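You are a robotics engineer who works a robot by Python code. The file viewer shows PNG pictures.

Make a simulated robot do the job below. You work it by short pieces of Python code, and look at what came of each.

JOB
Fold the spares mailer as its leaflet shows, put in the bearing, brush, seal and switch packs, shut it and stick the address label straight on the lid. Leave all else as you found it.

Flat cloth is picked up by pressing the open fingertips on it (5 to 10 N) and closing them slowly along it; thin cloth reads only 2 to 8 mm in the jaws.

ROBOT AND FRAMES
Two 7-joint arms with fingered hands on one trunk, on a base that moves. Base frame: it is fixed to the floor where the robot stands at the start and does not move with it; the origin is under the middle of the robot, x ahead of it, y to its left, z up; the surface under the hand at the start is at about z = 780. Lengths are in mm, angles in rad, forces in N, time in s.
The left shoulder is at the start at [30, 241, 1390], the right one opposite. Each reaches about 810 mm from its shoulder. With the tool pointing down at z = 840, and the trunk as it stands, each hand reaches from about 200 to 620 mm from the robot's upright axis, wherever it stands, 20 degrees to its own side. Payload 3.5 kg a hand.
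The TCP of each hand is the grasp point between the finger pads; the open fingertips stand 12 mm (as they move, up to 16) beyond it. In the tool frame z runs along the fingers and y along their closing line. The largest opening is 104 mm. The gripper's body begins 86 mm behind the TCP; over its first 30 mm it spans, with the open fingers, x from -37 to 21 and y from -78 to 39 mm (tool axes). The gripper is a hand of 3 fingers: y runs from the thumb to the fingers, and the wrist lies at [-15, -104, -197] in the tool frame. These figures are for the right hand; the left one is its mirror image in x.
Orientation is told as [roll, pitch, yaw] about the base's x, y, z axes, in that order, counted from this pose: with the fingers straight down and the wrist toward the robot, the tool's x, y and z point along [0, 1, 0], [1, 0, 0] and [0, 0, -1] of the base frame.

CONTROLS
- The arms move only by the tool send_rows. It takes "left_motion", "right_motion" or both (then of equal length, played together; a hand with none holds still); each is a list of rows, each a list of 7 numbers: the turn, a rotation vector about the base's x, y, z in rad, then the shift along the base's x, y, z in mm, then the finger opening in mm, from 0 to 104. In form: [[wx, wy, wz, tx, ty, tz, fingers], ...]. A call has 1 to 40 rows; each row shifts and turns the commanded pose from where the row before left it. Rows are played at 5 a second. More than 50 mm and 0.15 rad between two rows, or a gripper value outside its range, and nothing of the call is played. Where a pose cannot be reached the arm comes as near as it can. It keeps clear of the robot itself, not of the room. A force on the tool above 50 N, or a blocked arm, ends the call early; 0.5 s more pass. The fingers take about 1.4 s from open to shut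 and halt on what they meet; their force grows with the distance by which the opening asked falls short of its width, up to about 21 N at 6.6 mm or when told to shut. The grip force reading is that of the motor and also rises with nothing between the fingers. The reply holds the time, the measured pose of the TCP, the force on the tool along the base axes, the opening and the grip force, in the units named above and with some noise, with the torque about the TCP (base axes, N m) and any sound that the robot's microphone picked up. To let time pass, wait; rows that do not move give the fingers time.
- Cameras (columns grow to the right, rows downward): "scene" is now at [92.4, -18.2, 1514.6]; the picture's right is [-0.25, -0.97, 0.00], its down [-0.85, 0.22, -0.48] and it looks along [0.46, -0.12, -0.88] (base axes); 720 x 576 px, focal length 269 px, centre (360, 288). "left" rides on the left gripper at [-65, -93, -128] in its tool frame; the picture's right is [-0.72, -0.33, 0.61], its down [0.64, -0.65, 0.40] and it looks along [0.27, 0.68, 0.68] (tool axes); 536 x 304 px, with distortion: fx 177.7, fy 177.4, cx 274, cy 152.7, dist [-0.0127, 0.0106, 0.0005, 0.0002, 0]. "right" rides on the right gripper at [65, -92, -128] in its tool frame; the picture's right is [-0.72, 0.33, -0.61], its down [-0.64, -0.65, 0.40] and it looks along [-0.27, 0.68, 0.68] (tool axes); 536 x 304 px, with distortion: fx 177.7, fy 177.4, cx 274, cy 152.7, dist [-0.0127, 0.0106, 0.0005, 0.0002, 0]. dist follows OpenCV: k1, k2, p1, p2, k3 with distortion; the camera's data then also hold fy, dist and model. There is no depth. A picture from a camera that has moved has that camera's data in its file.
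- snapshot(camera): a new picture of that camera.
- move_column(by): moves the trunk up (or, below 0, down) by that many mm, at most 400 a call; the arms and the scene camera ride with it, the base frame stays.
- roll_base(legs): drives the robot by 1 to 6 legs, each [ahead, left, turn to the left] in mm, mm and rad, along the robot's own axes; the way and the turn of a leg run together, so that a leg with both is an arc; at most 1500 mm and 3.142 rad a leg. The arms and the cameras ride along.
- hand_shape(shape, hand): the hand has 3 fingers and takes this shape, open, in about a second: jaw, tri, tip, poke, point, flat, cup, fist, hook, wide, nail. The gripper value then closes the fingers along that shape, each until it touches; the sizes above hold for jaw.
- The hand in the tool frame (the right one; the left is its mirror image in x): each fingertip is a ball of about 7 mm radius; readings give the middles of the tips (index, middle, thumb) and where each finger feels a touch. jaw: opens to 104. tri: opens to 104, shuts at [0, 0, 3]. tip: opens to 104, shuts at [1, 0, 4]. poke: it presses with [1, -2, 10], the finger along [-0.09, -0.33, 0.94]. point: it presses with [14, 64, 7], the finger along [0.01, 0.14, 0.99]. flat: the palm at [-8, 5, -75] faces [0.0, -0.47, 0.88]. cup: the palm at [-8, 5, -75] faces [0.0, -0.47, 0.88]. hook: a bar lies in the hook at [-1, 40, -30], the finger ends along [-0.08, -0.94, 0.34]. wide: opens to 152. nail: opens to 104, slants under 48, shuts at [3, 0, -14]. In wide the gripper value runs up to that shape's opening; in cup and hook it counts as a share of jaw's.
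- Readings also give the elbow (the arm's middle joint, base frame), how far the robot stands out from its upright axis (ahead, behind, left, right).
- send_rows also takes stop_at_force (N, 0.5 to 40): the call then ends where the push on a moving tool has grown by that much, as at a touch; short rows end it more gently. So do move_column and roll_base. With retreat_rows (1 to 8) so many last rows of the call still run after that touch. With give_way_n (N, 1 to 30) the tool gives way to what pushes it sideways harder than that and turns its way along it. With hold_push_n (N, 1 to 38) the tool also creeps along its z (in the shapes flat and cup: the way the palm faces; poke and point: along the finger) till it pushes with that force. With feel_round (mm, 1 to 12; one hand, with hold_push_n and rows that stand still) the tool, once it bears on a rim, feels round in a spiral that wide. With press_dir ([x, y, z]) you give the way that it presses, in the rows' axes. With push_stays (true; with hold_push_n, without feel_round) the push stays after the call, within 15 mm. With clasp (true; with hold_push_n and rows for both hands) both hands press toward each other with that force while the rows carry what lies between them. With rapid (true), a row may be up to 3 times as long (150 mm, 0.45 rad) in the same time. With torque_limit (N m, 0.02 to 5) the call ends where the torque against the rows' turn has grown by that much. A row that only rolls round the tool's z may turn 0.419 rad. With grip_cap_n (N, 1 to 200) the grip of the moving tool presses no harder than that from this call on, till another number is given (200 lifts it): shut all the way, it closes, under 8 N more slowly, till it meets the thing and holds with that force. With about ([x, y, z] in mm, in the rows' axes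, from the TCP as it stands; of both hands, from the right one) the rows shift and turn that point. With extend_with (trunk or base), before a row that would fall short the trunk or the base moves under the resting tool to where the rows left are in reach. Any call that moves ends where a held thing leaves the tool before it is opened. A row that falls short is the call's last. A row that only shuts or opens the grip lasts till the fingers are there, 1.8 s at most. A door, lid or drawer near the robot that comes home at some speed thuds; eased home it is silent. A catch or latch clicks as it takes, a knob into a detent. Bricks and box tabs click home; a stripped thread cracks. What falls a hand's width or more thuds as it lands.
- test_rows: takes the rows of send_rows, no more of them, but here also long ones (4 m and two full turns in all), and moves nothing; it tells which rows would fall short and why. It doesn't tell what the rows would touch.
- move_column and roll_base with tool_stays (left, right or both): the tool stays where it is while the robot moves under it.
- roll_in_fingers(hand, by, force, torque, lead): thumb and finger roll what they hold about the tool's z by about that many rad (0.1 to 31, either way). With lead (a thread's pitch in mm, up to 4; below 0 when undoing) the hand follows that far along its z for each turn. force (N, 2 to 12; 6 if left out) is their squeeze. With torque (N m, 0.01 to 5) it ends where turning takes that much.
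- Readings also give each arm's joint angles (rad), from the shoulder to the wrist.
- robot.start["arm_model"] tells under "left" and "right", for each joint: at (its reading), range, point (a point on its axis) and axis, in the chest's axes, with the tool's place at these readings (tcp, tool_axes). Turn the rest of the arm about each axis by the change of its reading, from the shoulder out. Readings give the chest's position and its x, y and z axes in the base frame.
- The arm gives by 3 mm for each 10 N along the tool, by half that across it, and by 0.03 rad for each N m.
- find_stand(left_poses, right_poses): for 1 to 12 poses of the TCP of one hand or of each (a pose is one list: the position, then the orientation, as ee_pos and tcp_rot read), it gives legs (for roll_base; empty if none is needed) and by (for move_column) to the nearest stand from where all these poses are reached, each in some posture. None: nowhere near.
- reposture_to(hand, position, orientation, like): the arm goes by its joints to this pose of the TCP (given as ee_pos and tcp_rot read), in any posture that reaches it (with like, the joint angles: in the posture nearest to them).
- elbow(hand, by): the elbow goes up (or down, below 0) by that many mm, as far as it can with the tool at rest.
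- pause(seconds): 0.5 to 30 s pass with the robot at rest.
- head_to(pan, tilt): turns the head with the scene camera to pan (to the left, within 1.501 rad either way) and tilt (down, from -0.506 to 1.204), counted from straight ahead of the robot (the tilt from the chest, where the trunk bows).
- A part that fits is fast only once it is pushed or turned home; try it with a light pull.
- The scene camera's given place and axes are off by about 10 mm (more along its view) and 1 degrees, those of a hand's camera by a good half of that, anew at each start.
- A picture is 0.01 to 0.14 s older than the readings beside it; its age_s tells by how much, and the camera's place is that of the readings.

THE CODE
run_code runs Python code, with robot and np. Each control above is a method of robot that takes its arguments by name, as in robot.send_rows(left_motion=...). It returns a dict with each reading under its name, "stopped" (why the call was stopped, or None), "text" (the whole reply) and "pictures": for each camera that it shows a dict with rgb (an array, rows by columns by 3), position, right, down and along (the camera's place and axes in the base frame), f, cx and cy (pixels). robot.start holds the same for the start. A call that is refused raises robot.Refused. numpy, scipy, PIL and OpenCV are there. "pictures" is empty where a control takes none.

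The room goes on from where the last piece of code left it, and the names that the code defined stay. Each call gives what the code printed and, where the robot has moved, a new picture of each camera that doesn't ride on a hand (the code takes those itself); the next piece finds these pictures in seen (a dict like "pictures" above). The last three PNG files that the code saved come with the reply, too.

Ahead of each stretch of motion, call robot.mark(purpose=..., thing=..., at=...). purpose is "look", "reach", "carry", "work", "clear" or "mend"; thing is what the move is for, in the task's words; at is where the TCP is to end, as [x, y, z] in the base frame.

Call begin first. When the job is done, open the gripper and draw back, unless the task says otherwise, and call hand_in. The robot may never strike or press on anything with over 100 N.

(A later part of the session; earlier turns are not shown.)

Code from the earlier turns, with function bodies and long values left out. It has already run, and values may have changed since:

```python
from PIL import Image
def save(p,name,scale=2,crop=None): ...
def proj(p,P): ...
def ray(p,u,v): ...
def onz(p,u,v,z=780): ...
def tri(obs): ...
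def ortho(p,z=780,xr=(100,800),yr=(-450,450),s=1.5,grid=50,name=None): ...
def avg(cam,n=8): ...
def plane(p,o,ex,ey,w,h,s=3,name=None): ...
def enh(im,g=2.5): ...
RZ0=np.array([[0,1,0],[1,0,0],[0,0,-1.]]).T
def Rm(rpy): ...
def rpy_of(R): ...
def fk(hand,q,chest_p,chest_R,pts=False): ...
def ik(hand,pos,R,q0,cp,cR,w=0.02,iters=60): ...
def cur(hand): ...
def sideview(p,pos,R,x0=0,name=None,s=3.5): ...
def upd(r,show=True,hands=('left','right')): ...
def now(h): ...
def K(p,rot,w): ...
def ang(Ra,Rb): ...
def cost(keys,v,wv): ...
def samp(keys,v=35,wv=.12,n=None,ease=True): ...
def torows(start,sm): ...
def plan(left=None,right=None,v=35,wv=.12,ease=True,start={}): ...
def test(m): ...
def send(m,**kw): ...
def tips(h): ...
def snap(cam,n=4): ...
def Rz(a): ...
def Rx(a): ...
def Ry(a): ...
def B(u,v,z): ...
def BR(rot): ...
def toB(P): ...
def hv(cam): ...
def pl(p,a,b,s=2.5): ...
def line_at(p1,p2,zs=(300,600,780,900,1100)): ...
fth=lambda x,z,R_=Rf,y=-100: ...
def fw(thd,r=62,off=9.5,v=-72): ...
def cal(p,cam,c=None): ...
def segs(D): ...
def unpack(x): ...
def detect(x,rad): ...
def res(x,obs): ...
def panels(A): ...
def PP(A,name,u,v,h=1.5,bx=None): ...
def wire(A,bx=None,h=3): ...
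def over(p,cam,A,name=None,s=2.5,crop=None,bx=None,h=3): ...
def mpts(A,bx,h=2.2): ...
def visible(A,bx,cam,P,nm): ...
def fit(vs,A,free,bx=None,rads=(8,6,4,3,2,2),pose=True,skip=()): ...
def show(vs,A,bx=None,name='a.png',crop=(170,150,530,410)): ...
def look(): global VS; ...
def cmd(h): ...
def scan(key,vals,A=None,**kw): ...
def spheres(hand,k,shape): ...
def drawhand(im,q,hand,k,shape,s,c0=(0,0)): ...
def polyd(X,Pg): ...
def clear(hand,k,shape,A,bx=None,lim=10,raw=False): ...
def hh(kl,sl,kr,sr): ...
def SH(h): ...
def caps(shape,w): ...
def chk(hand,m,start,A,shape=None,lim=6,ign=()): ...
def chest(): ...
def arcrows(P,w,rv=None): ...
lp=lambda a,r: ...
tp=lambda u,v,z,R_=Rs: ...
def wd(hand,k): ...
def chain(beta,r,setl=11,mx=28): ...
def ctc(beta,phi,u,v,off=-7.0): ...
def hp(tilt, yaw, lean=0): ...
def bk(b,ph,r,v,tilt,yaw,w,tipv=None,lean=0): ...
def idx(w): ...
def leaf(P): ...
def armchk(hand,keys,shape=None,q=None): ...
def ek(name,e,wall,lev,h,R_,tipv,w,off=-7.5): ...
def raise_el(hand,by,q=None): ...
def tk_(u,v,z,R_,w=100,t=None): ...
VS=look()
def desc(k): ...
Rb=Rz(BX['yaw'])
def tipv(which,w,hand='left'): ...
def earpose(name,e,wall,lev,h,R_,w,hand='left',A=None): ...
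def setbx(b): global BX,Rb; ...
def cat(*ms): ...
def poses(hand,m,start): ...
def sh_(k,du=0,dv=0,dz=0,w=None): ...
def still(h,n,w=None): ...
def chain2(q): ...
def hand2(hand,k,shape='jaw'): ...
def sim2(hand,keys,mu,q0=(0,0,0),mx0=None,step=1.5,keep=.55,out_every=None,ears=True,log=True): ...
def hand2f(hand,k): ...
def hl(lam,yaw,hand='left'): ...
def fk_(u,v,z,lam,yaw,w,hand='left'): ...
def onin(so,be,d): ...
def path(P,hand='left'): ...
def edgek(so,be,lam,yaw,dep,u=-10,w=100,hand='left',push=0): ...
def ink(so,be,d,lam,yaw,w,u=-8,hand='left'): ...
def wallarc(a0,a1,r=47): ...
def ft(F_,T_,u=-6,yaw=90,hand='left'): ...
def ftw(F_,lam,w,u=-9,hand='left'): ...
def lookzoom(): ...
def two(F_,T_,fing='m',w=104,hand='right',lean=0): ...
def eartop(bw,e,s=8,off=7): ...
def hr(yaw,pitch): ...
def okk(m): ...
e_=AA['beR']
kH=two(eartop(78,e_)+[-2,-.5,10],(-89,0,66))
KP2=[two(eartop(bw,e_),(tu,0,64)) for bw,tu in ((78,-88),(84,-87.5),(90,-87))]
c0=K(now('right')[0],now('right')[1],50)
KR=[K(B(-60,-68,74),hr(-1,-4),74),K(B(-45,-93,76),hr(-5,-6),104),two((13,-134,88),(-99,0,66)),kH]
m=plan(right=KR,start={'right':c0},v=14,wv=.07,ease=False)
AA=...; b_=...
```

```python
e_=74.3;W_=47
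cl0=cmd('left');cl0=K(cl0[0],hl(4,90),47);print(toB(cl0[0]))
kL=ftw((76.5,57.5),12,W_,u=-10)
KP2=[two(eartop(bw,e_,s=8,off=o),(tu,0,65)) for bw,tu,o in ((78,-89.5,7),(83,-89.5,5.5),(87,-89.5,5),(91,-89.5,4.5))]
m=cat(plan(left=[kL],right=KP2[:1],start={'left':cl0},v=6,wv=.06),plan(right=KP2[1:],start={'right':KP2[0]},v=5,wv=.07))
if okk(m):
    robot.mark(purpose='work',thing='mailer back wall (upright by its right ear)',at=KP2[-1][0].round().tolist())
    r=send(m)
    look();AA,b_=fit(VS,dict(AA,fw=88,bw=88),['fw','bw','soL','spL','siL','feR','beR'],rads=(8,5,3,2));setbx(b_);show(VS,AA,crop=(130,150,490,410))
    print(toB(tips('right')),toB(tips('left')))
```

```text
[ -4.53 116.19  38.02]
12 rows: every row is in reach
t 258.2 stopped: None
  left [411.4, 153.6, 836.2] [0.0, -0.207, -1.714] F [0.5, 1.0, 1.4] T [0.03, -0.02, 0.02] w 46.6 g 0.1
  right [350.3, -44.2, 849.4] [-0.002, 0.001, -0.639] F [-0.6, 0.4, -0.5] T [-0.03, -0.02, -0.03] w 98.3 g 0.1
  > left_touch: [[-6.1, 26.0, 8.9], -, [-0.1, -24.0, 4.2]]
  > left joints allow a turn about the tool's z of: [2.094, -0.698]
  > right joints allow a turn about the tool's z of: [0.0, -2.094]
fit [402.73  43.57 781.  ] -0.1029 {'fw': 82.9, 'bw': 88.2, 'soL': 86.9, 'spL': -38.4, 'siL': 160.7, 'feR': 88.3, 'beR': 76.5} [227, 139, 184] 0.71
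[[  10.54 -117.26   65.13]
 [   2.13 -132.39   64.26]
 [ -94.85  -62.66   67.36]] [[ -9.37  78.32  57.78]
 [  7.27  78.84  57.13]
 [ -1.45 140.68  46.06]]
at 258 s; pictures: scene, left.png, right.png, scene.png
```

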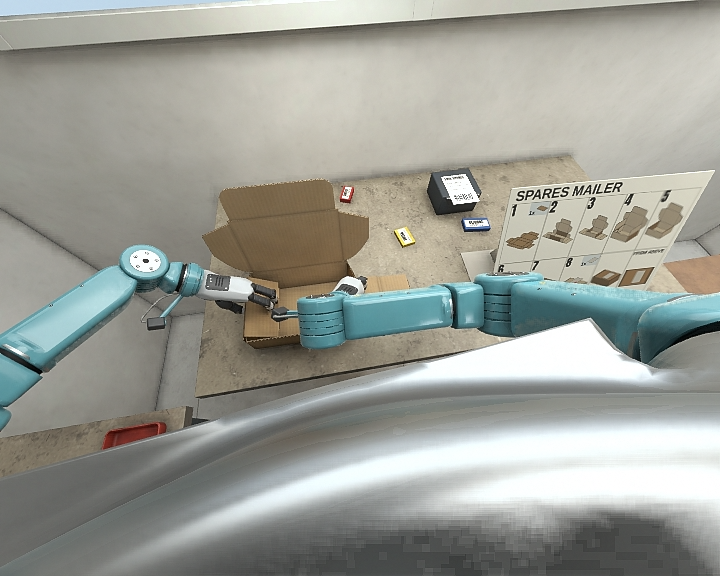

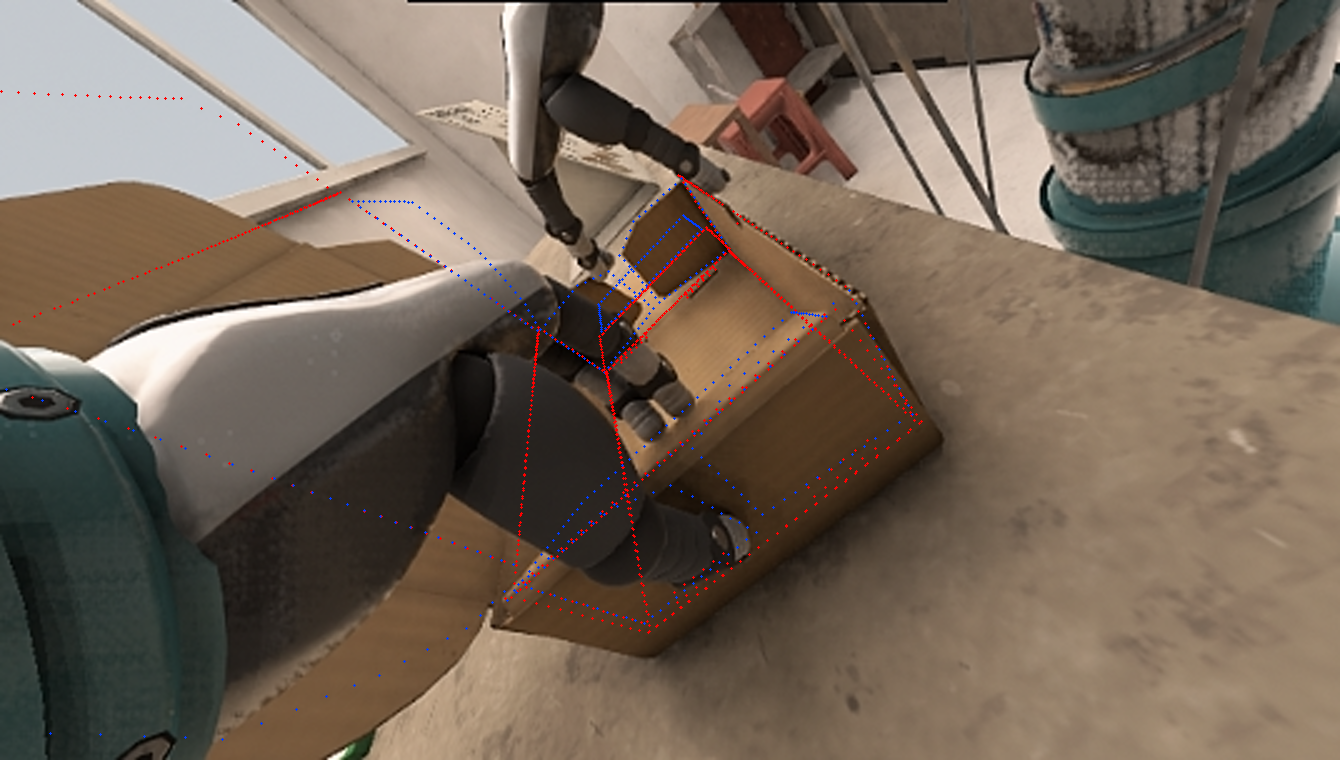

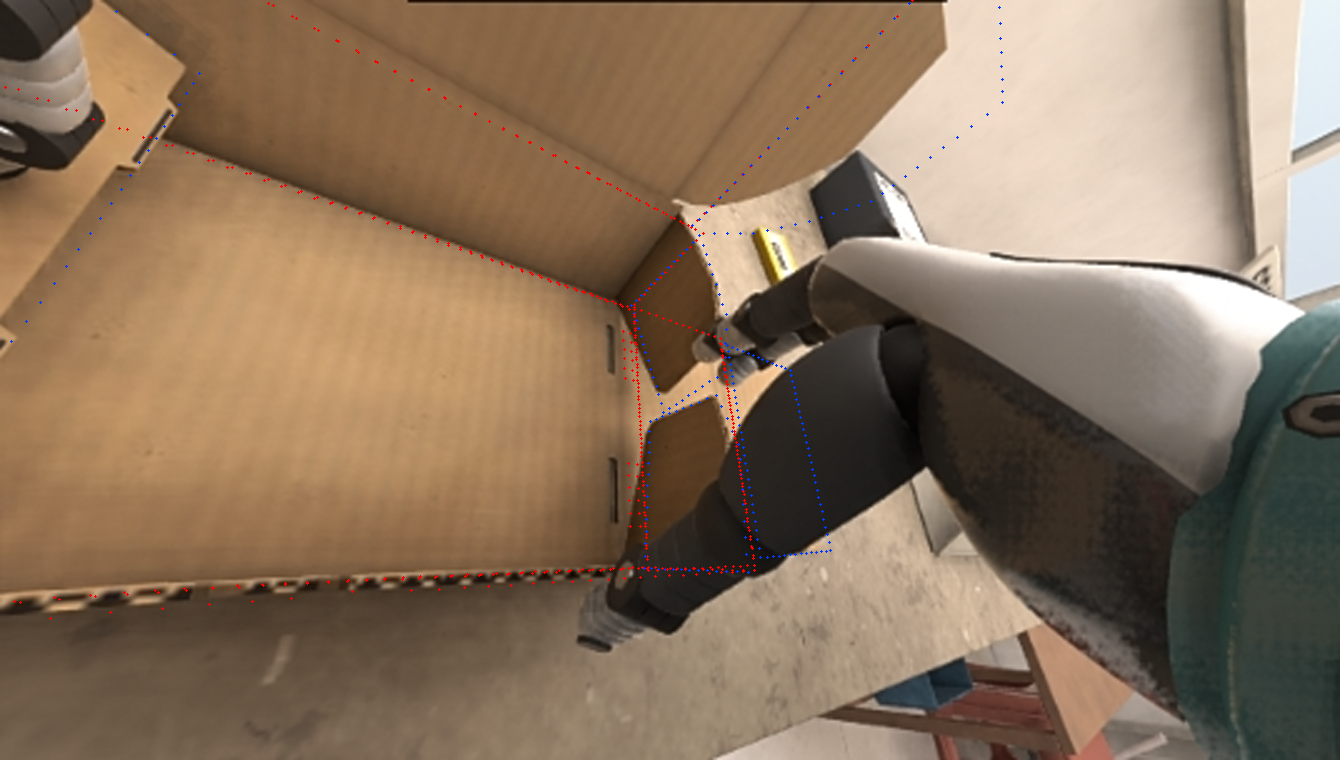

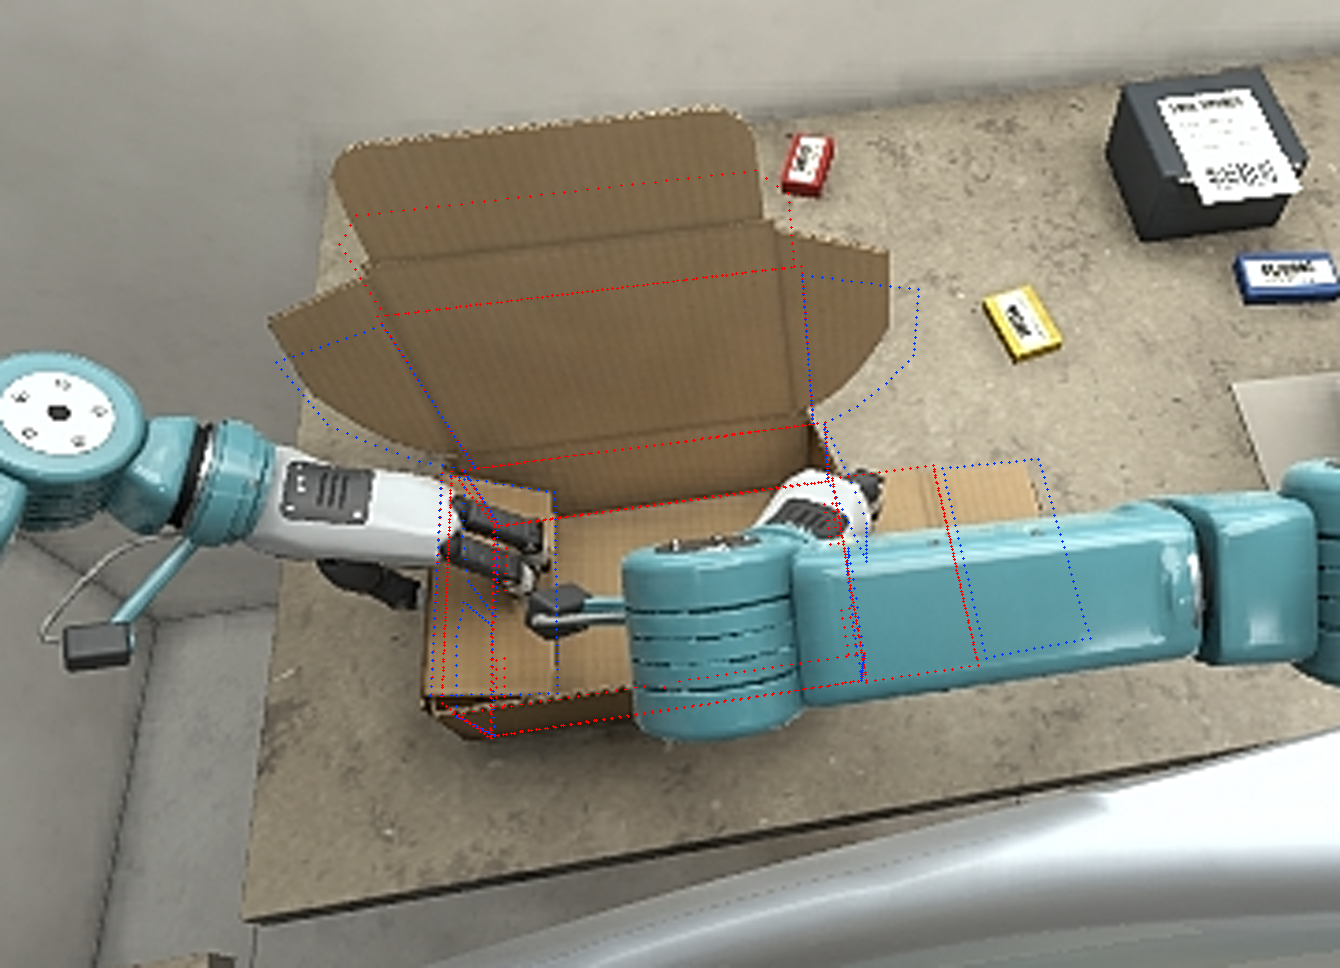

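```python
AA,b_=fit(VS,dict(AA,fw=83,bw=78,soL=88,spL=27,siL=104,feR=76,beR=75),['fw','bw'],bx={'c':np.array([402,57,781.]),'yaw':-0.11},rads=(8,5,4))
AA,b_=fit(VS,AA,['fw','bw','soL','spL','siL','feR','beR'],bx=b_,rads=(4,3,2));setbx(b_);show(VS,AA,crop=(130,150,490,410))
print(toB(tips('right')),toB(tips('left')),eartop(AA['bw'],AA['beR']),chain2(np.radians([AA['soL'],AA['spL'],AA['siL']]))[0])
```

```text
fit [404.31  55.48 781.  ] -0.1065 {'fw': 82.8, 'bw': 78.3} [339, 260, 374] 0.79
fit [404.2  55.6 781. ] -0.108 {'fw': 82.3, 'bw': 78.3, 'soL': 87.8, 'spL': 24.2, 'siL': 104.6, 'feR': 79.1, 'beR': 74.8} [298, 216, 358] 0.51
[[  10.97 -129.33   65.13]
 [   2.64 -144.5    64.26]
 [ -94.7   -75.26   67.36]] [[ -9.94  66.16  57.78]
 [  6.7   66.76  57.13]
 [ -2.33 128.56  46.06]] [  24.77 -135.53   79.17] [[120.5    1.5 ]
 [123.32  75.45]
 [120.99  81.19]
 [ 64.07  38.76]]
at 258 s; pictures: left.png, right.png, scene.png
```

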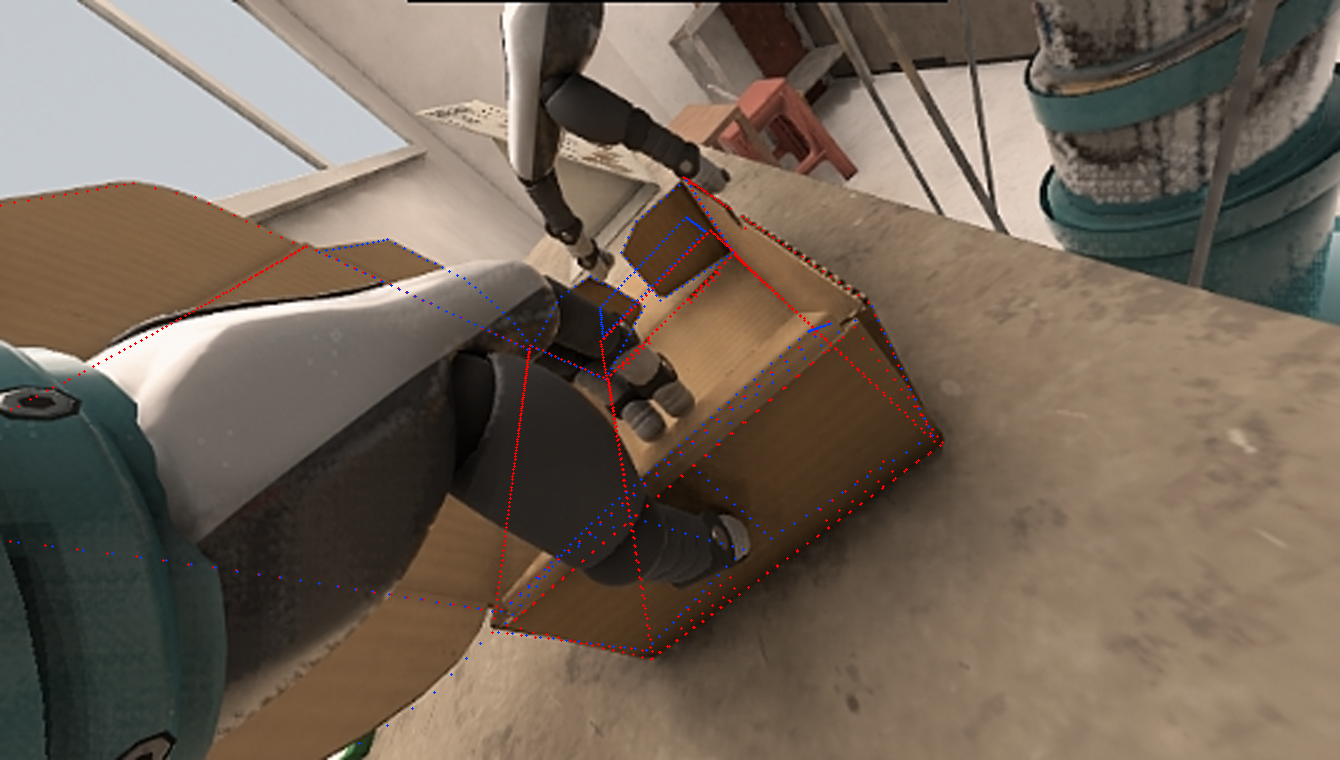

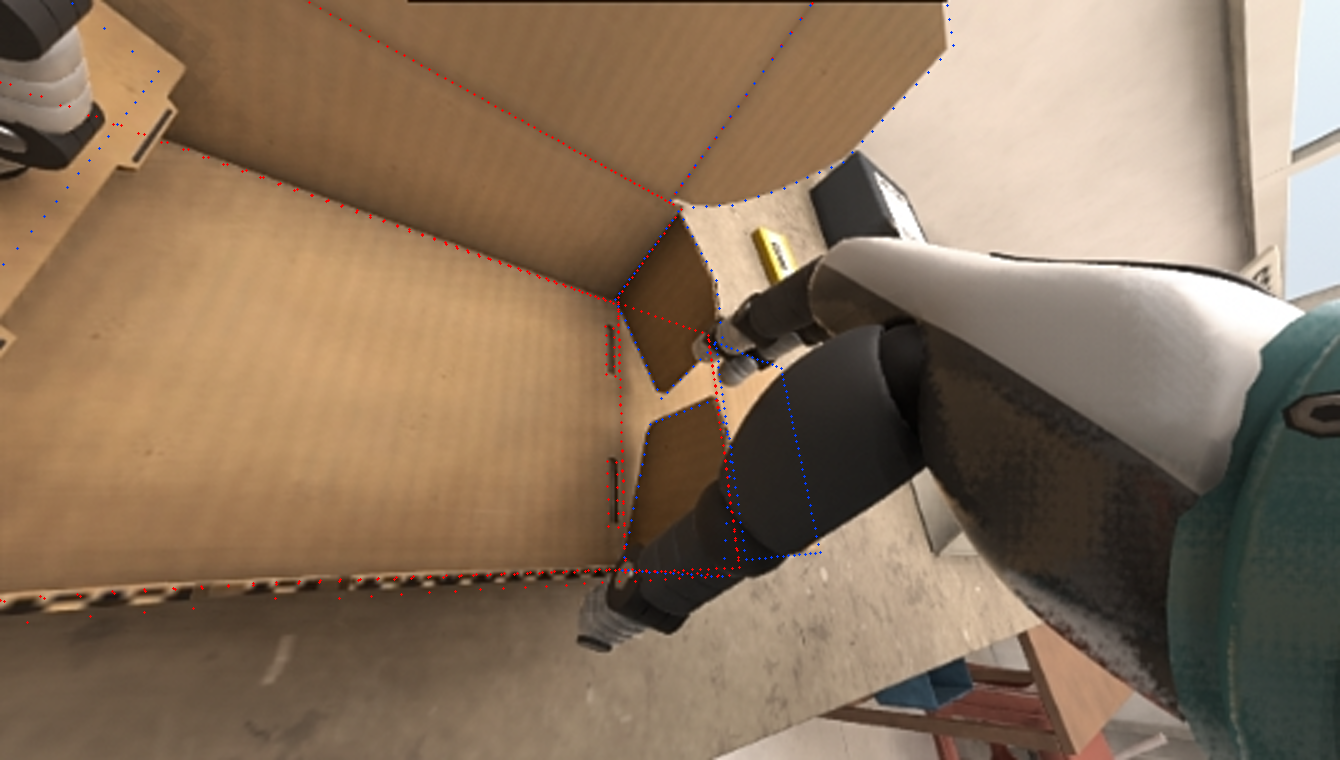

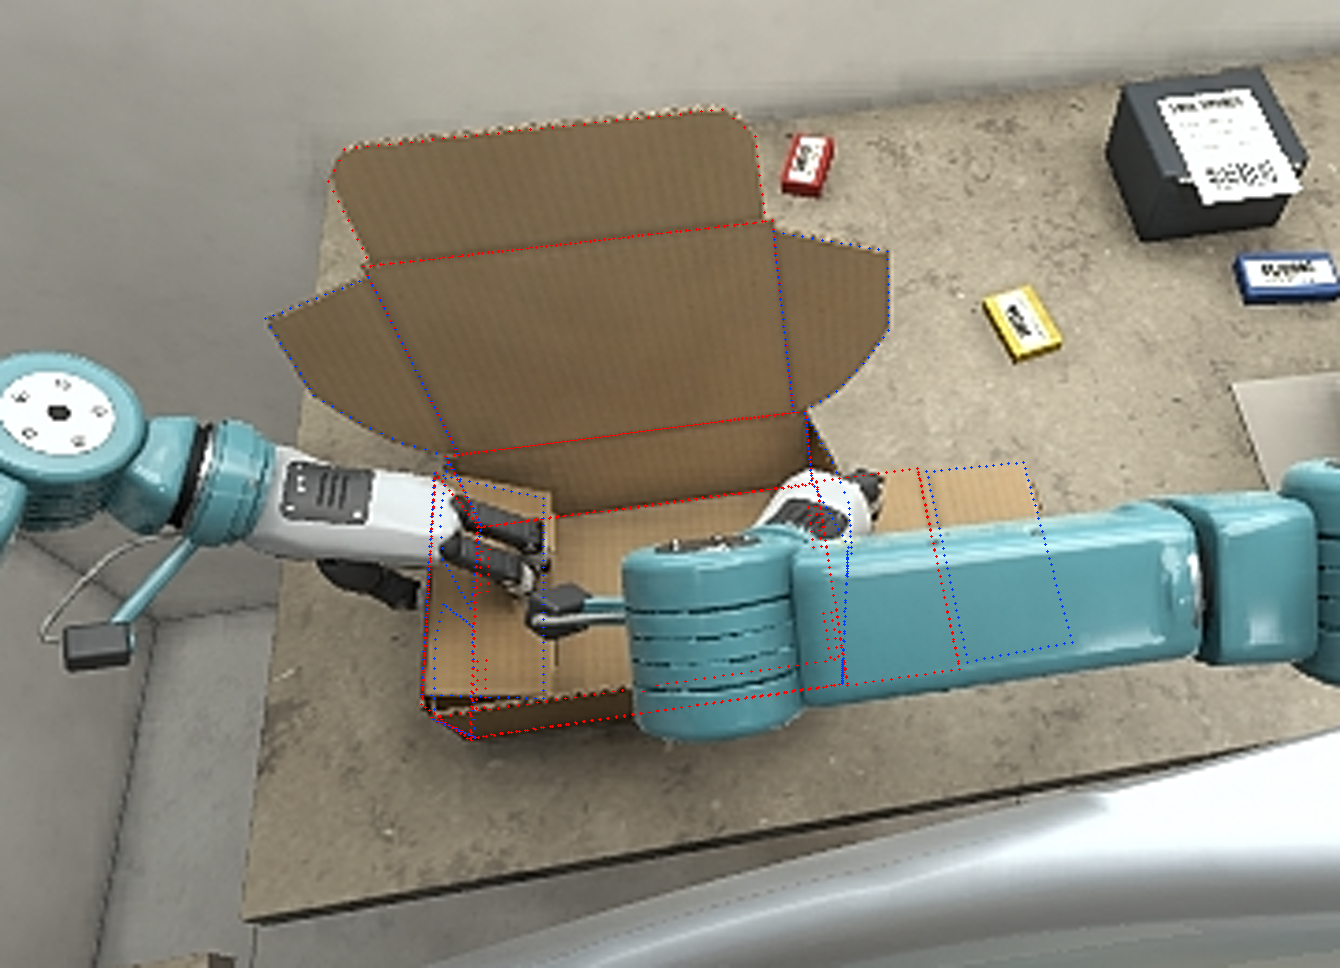

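```python
e_=AA['beR']
def oneF(F_,yaw,tz):
    a=tipv('m',104,'right');d=a-tipv('t',104,'right');p_=np.degrees(np.arcsin((tz-F_[2]-1.5)/119));R_=hr(yaw,p_);return K(B(*F_)-R_@a,R_,104)
E0=eartop(78.3,e_,s=12)
KR=[oneF((6,-142,84),-27,87),oneF(E0+[-4,-.5,11],-20,92),oneF(E0+[0,-.5,1],-18,88)]
KP2=[oneF(eartop(bw,e_,s=12,off=o)+[0,-.5,0],-18,tz) for bw,o,tz in ((80,5,87),(85,4.5,86),(90,4,85))]
for k in KR+KP2: print(toB(k[0]+k[1]@tipv('m',104,'right')).round(),toB(k[0]+k[1]@tipv('t',104,'right')).round())
m=cat(plan(right=KR,v=12,wv=.08),plan(right=KP2,start={'right':KR[-1]},v=4.5,wv=.07));chk('right',m,now('right'),AA,lim=3)
if okk(m):
    robot.mark(purpose='mend',thing='mailer back wall (upright by its right ear)',at=KP2[-1][0].round().tolist())
    r=send(m)
    look()
    for g in (80,88): A2,b_=fit(VS,dict(AA,bw=g),['fw','bw','feR','beR'],rads=(8,5,3,2))
    show(VS,A2,bx=b_,crop=(130,150,490,410))
    print(toB(tips('right')),toB(tips('left')))
```

```text
[   6. -142.   84.] [-95. -78.  87.]
[  24. -135.   91.] [-84. -84.  92.]
[  28. -135.   81.] [-81. -88.  88.]
[  27. -135.   77.] [-83. -88.  87.]
[  21. -135.   72.] [-88. -88.  86.]
[  15. -135.   66.] [-94. -88.  85.]
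  row 0 right {'fw': (-0.6, [0, -60, 2]), 'beR': (2.3, [6, 59, 3])}
  row 5 right {'beR': (-0.5, [-11, 59, 4])}
  row 6 right {'beR': (-3.3, [-11, 59, 4])}
  row 7 right {'beR': (-5.9, [-11, 59, 4])}
  row 8 right {'fw': (3.0, [0, -60, 2]), 'beR': (-6.8, [-11, 59, 4])}
  row 9 right {'beR': (-5.6, [-11, 59, 4])}
  row 10 right {'beR': (-5.2, [-12, 62, -4])}
11 rows: every row is in reach
t 260.9 stopped: None
  left [411.3, 153.4, 835.8] [0.0, -0.209, -1.714] F [0.8, 0.8, 1.0] T [0.01, 0.03, -0.04] w 47.8 g 0.0
  right [357.5, -47.3, 861.0] [0.001, 0.137, -0.425] F [0.3, 0.4, 1.5] T [-0.07, -0.07, 0.0] w 98.1 g 0.0
  > left_touch: [[-5.8, 26.4, 7.1], -, [0.1, -25.4, 4.2]]
  > right_touch: [-, [-12.1, 60.7, 11.1], -]
  > right joints allow a turn about the tool's z of: [1.222, -1.571]
fit [405.19  55.   781.  ] -0.1055 {'fw': 79.4, 'bw': 80.8, 'feR': 79.0, 'beR': 80.0} [291, 190, 246] 0.78
fit [404.77  55.2  781.  ] -0.1046 {'fw': 79.8, 'bw': 89.7, 'feR': 78.8, 'beR': 73.0} [310, 246, 383] 0.6
[[  21.47 -119.34   68.82]
 [  16.42 -135.89   67.84]
 [ -91.95  -89.39   87.08]] [[-10.02  68.64  57.59]
 [  6.62  66.56  56.79]
 [ -2.41 128.33  45.6 ]]
at 262 s; pictures: scene, left.png, right.png, scene.png
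```

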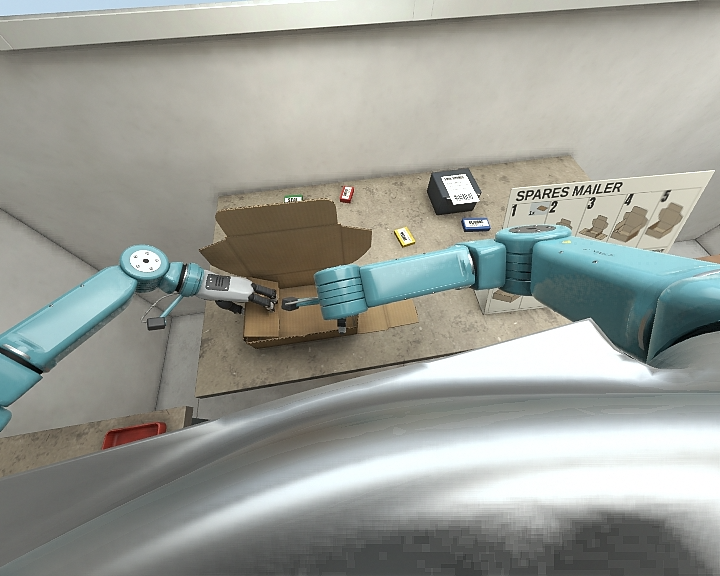

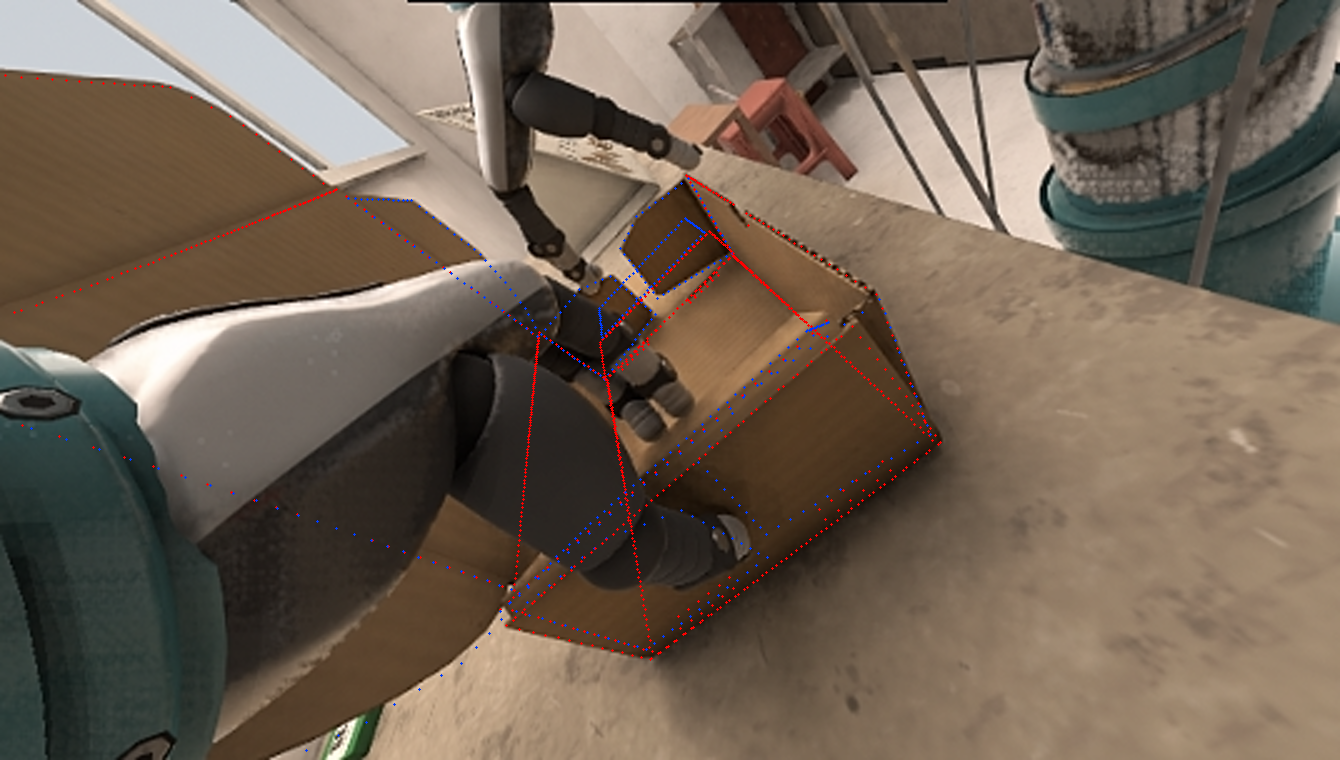

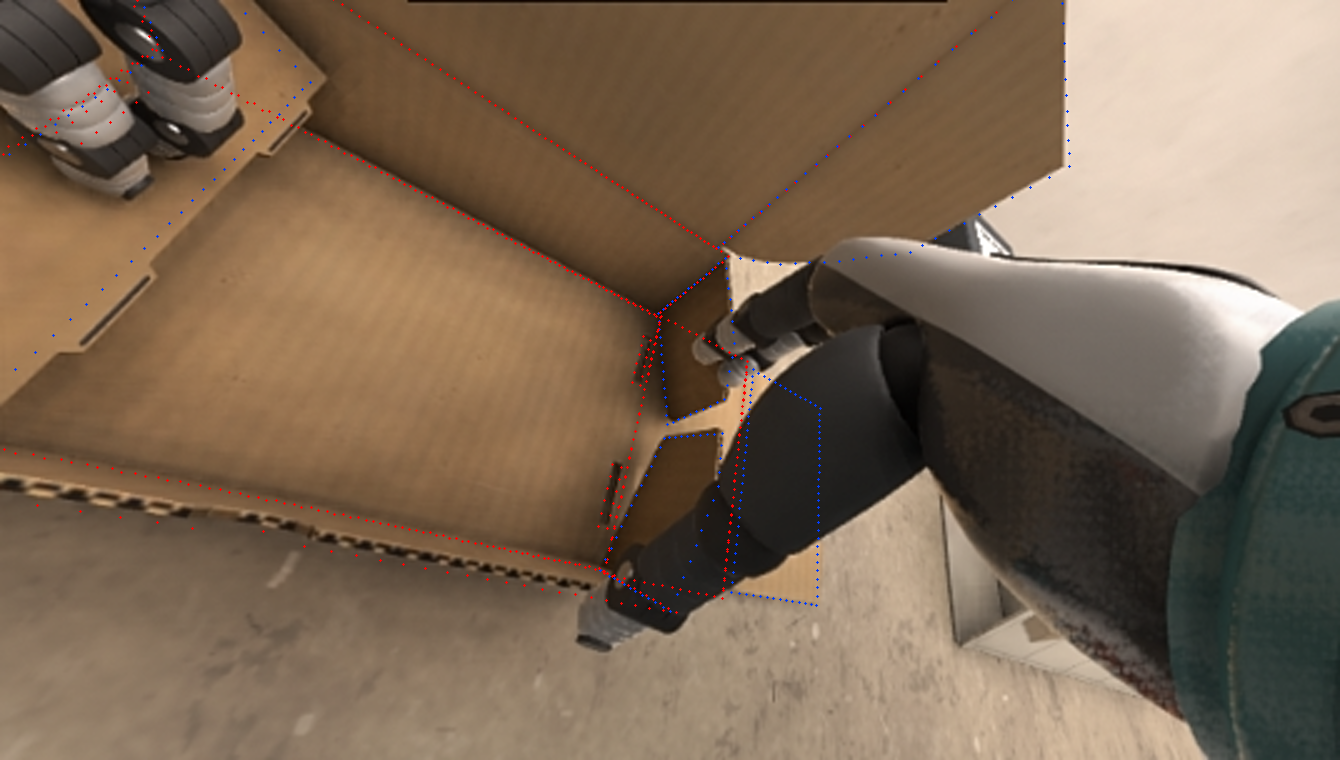

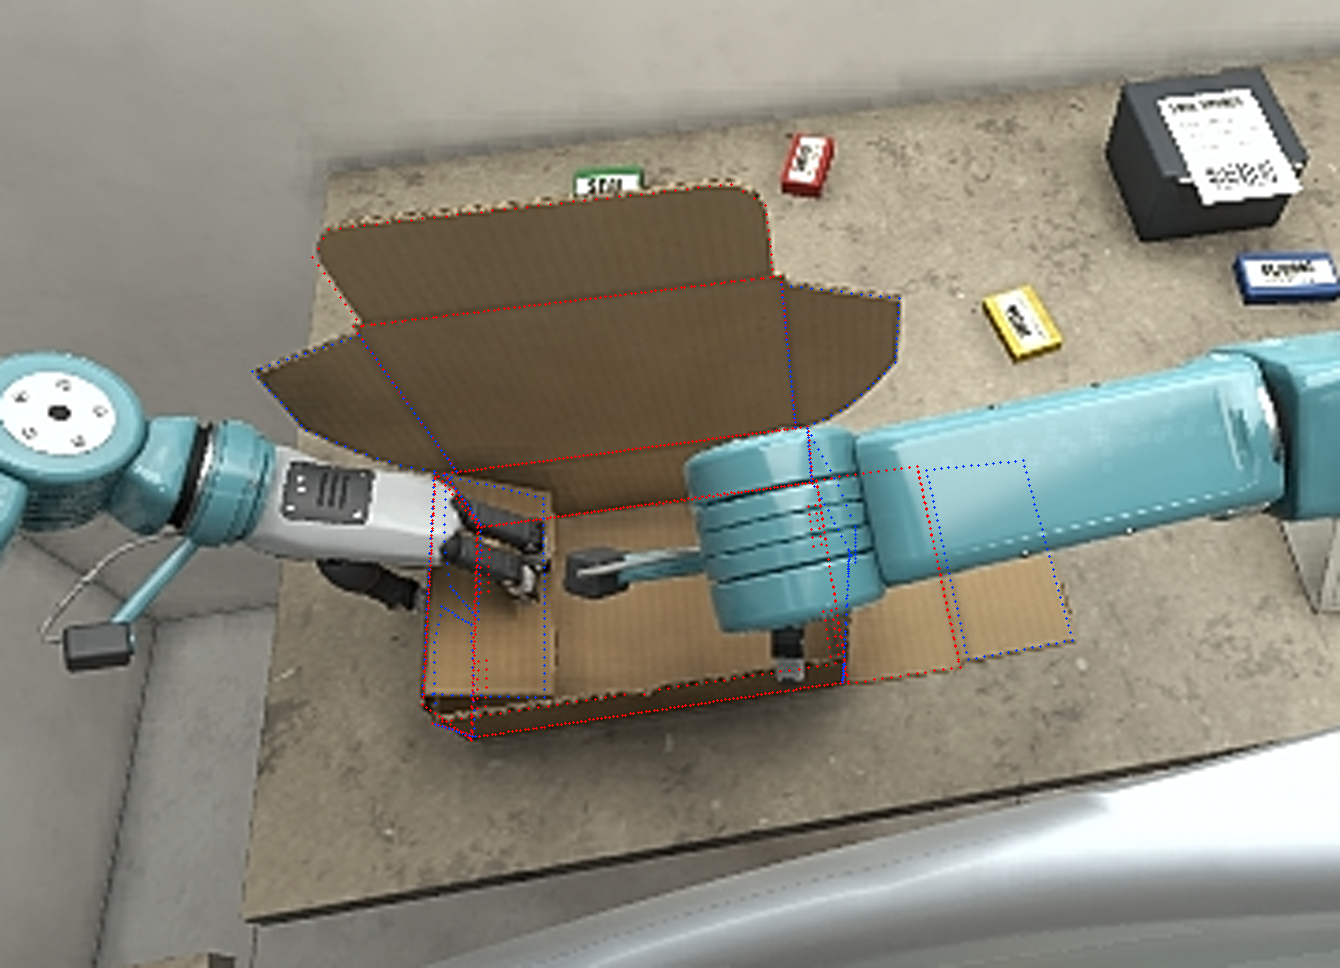

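```python
setbx(b_);AA=A2
kN=KP2[-1];F0=toB(kN[0]+kN[1]@tipv('m',104,'right'));print(F0)
F1=F0+[-.6,0,-2]
KR=[oneF(F0,-9,84),oneF(F0+[-.3,0,-1],-7,66),two(F1,(-96,0,65)),two(F1,(-89.6,0,65))]
for k in KR: print(desc(k),toB(k[0]+k[1]@tipv('t',104,'right')).round(),clear('right',k,'jaw',AA,lim=5))
m=plan(right=KR,start={'right':kN},v=8,wv=.08)
if okk(m):
    robot.mark(purpose='work',thing='mailer front wall (upright)',at=KR[-1][0].round().tolist())
    r=send(m)
    look();AA,b_=fit(VS,dict(AA,fw=87,siL=100),['fw','bw','soL','spL','siL','feR','beR'],rads=(6,4,3,2));setbx(b_)
    show(VS,AA,crop=(130,150,490,410))
    print(toB(tips('right')),toB(tips('left')))
```

```text
[  13.78 -134.45   66.29]
([-41.7, -114.5, 78.3], [0.0, 8.0, -9.0], 104.0) [-101. -105.   84.] {'beR': (-3.6, [-11, 59, 4])}
([-43.8, -116.3, 68.9], [0.0, -0.0, -7.0], 104.0) [-103. -109.   66.] {'fw': (2.4, [1, -57, -10]), 'beR': (-4.2, [-11, 59, 4])}
([-39.2, -105.1, 67.9], [-0.0, -0.0, -19.0], 104.0) [-96. -86.  65.] {'fw': (-4.3, [1, -57, -10]), 'beR': (-4.8, [-11, 59, 4])}
([-35.4, -99.2, 67.9], [-0.0, -0.0, -25.0], 104.0) [-90. -73.  65.] {'fw': (-8.6, [0, -58, -4]), 'beR': (-4.8, [-11, 59, 4])}
10 rows: every row is in reach
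t 264.0 stopped: None
  left [411.5, 153.4, 835.9] [0.0, -0.209, -1.714] F [0.3, 0.3, 0.5] T [0.0, 0.01, 0.01] w 47.0 g 0.2
  right [359.0, -40.7, 849.6] [0.0, -0.003, -0.547] F [-0.2, 0.1, 0.8] T [0.03, 0.02, 0.01] w 104.0 g 0.2
  > left_touch: [[-5.9, 25.9, 8.8], -, [-0.5, -24.2, 3.8]]
  > right_touch: [-, -, [2.2, -51.4, -6.1]]
  > right joints allow a turn about the tool's z of: [0.873, -2.094]
fit [406.06  54.81 781.  ] -0.0913 {'fw': 85.2, 'bw': 89.4, 'soL': 87.0, 'spL': 31.1, 'siL': 89.4, 'feR': 78.2, 'beR': 73.7} [253, 139, 229] 0.57
[[  17.33 -119.59   65.58]
 [  10.97 -135.51   64.58]
 [ -92.25  -74.12   67.02]] [[-10.6   69.43  57.69]
 [  6.    67.07  56.89]
 [ -2.09 129.16  45.05]]
at 264 s; pictures: scene, left.png, right.png, scene.png
```

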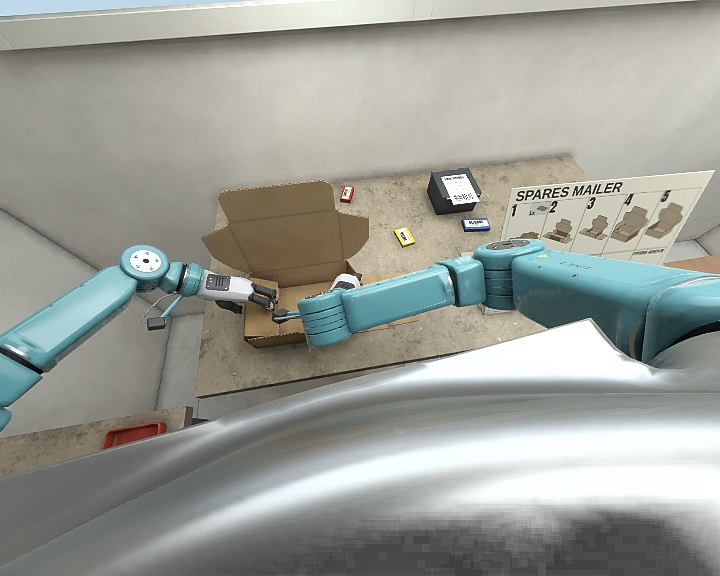

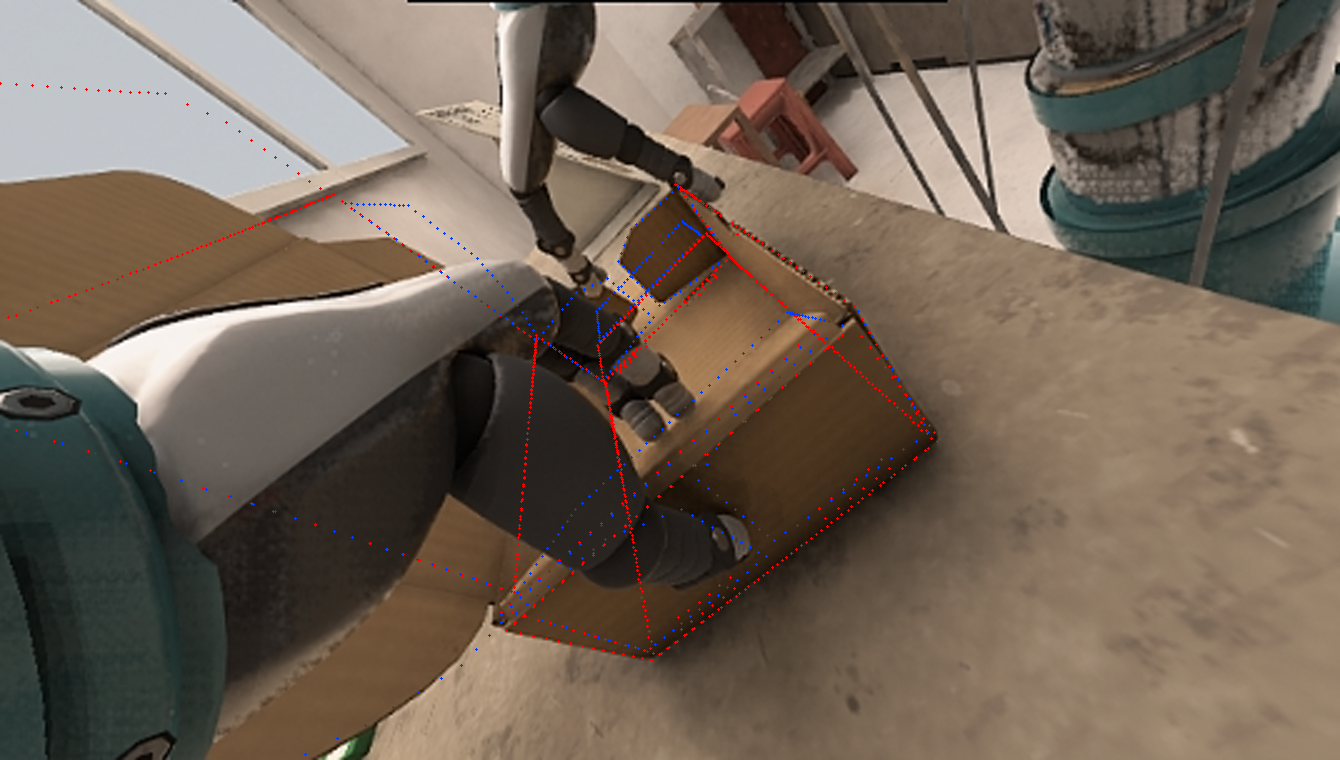

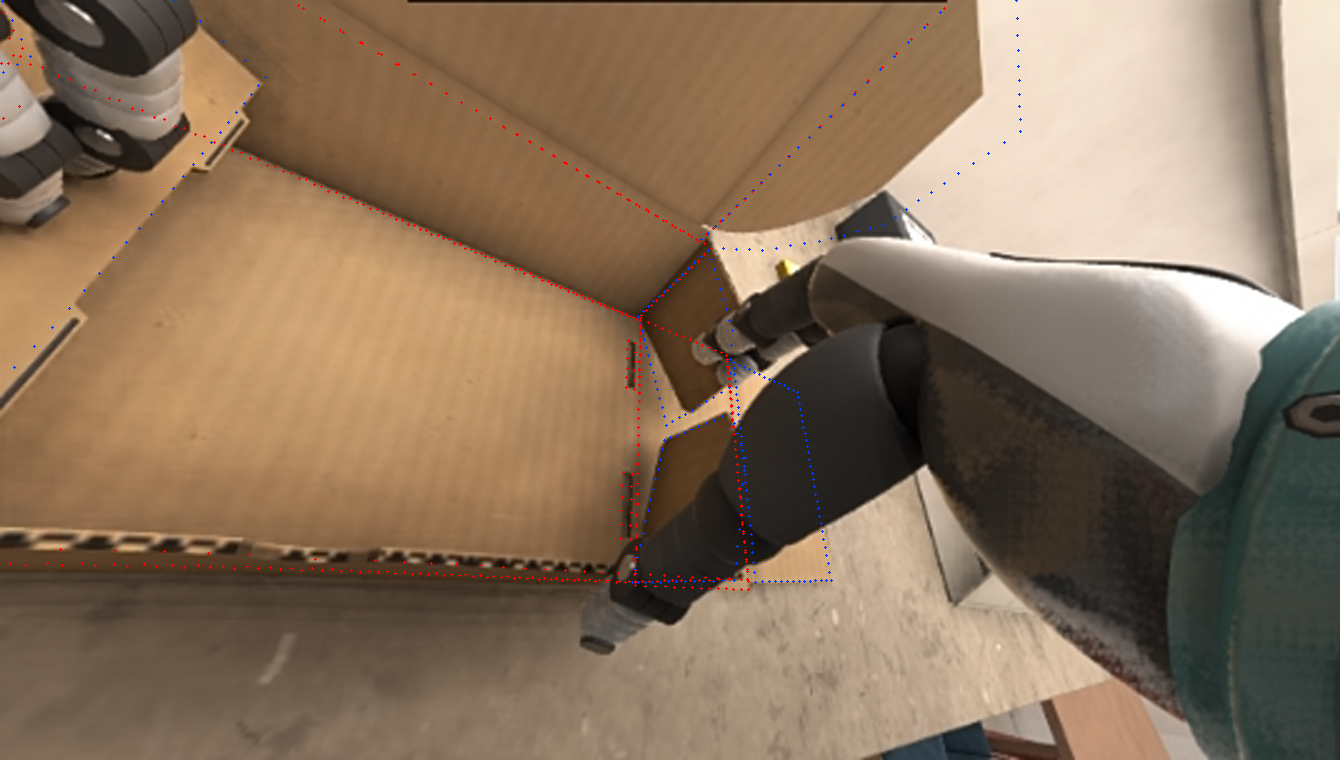

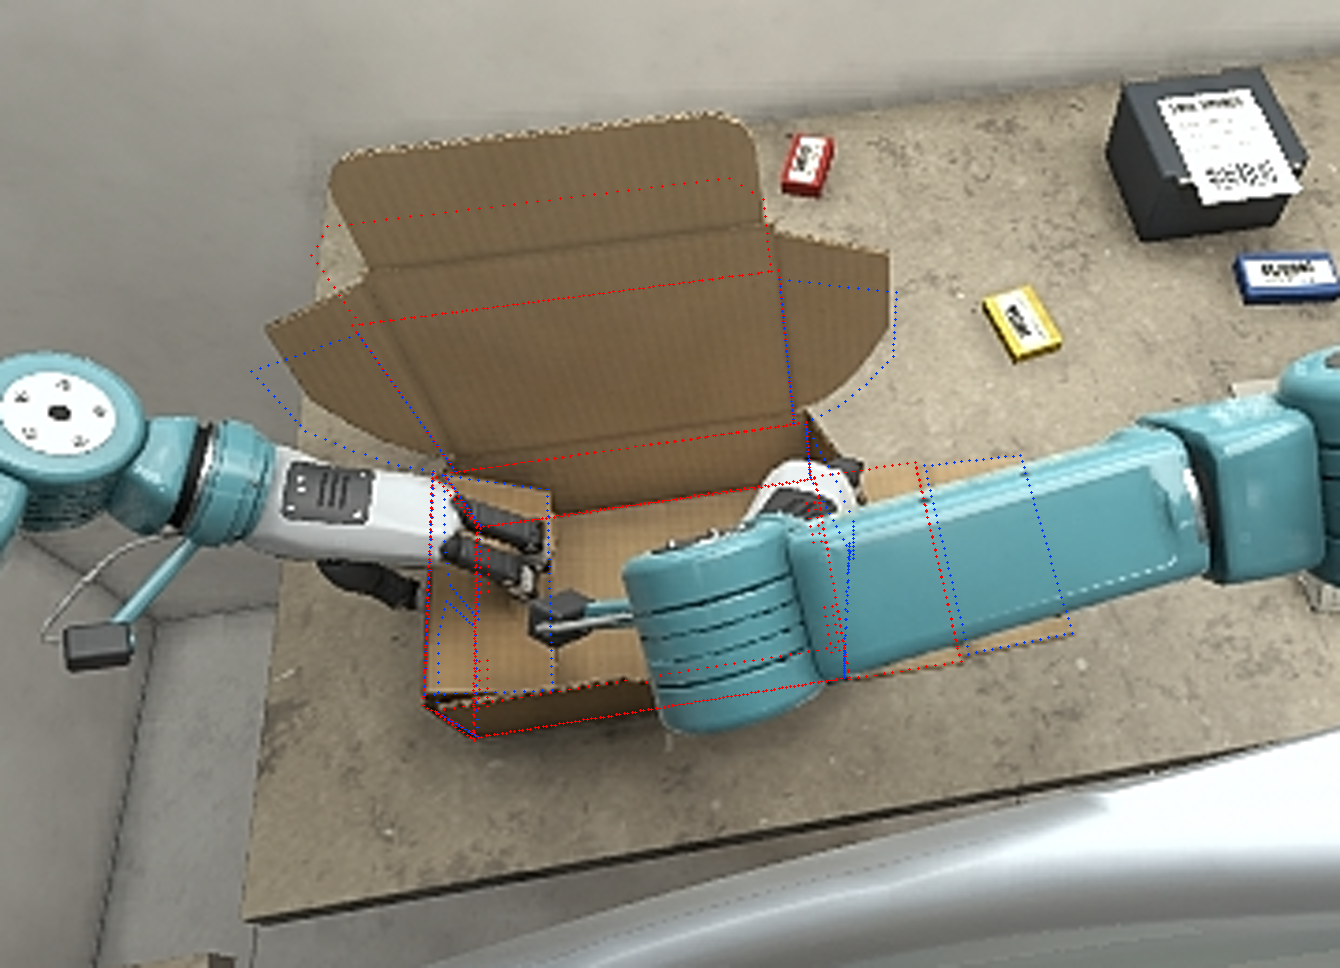

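```python
AA,b_=fit(VS,dict(AA,bw=79,beR=65),['fw','bw','feR','beR'],rads=(6,4,3,2));setbx(b_)
e_=71
kH=two(eartop(AA['bw'],e_,s=10)+[-1,-5,11],(-90.5,0,64))
KR=[two((9,-136,78),(-95,0,65)),two((17,-141,90),(-95,0,64)),kH]
for k in KR: print(desc(k),toB(k[0]+k[1]@tipv('t',104,'right')).round(),clear('right',k,'jaw',dict(AA,beR=e_),lim=5))
m=plan(right=KR,start={'right':now('right')},v=10,wv=.08)
if okk(m):
    robot.mark(purpose='mend',thing='mailer back-right ear (catch its edge between two fingers)',at=kH[0].round().tolist())
    r=send(m)
    look();AA,b_=fit(VS,dict(AA,fw=86,beR=e_),['fw','bw','soL','spL','siL','feR','beR'],rads=(6,4,3,2));setbx(b_)
    Image.fromarray(over(VS[1][0],'right',AA,s=8,crop=(220,95,350,200),h=1.5)).save('a.png')
    print(toB(tips('right')),toB(tips('left')),eartop(AA['bw'],AA['beR'],s=10))
```

```text
fit [406.24  54.58 781.  ] -0.0962 {'fw': 84.9, 'bw': 79.9, 'feR': 78.7, 'beR': 68.3} [302, 239, 369] 0.48
([-40.7, -102.3, 74.8], [-0.0, -7.0, -24.0], 104.0) [-95. -79.  65.] {'fw': (1.4, [1, -57, -10])}
([-38.2, -119.2, 80.3], [-0.0, -13.0, -11.0], 104.0) [ -95. -108.   64.] {'fw': (2.7, [1, -57, -10])}
([-32.7, -128.9, 79.8], [0.0, -13.0, -4.0], 104.0) [ -91. -125.   64.] {'fw': (0.4, [1, -57, -10]), 'feR': (0.8, [0, -58, -4])}
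8 rows: every row is in reach
t 266.2 stopped: None
  left [411.4, 153.2, 836.0] [0.0, -0.209, -1.714] F [-0.8, -0.7, 0.8] T [0.01, -0.01, 0.01] w 46.8 g 0.0
  right [361.2, -68.7, 860.6] [0.001, -0.231, -0.172] F [0.3, 0.5, -1.0] T [0.01, 0.01, -0.01] w 97.5 g 0.1
  > left_touch: [[-5.7, 26.9, 7.8], -, [-0.5, -24.0, 3.7]]
  > right_touch: [-, -, [2.2, -51.4, -6.0]]
  > right joints allow a turn about the tool's z of: [0.349, -1.92]
fit [407.81  53.56 781.  ] -0.0751 {'fw': 80.9, 'bw': 79.9, 'soL': 86.9, 'spL': 49.1, 'siL': 72.9, 'feR': 78.6, 'beR': 69.0} [287, 333, 452] 0.52
[[  20.9  -124.74   89.93]
 [  20.52 -142.58   88.58]
 [ -95.05 -118.89   65.01]] [[-11.35  68.34  57.23]
 [  5.16  67.88  56.99]
 [ -1.89 129.12  46.38]] [  26.5  -141.44   77.93]
at 275 s; pictures: scene, a.png
```

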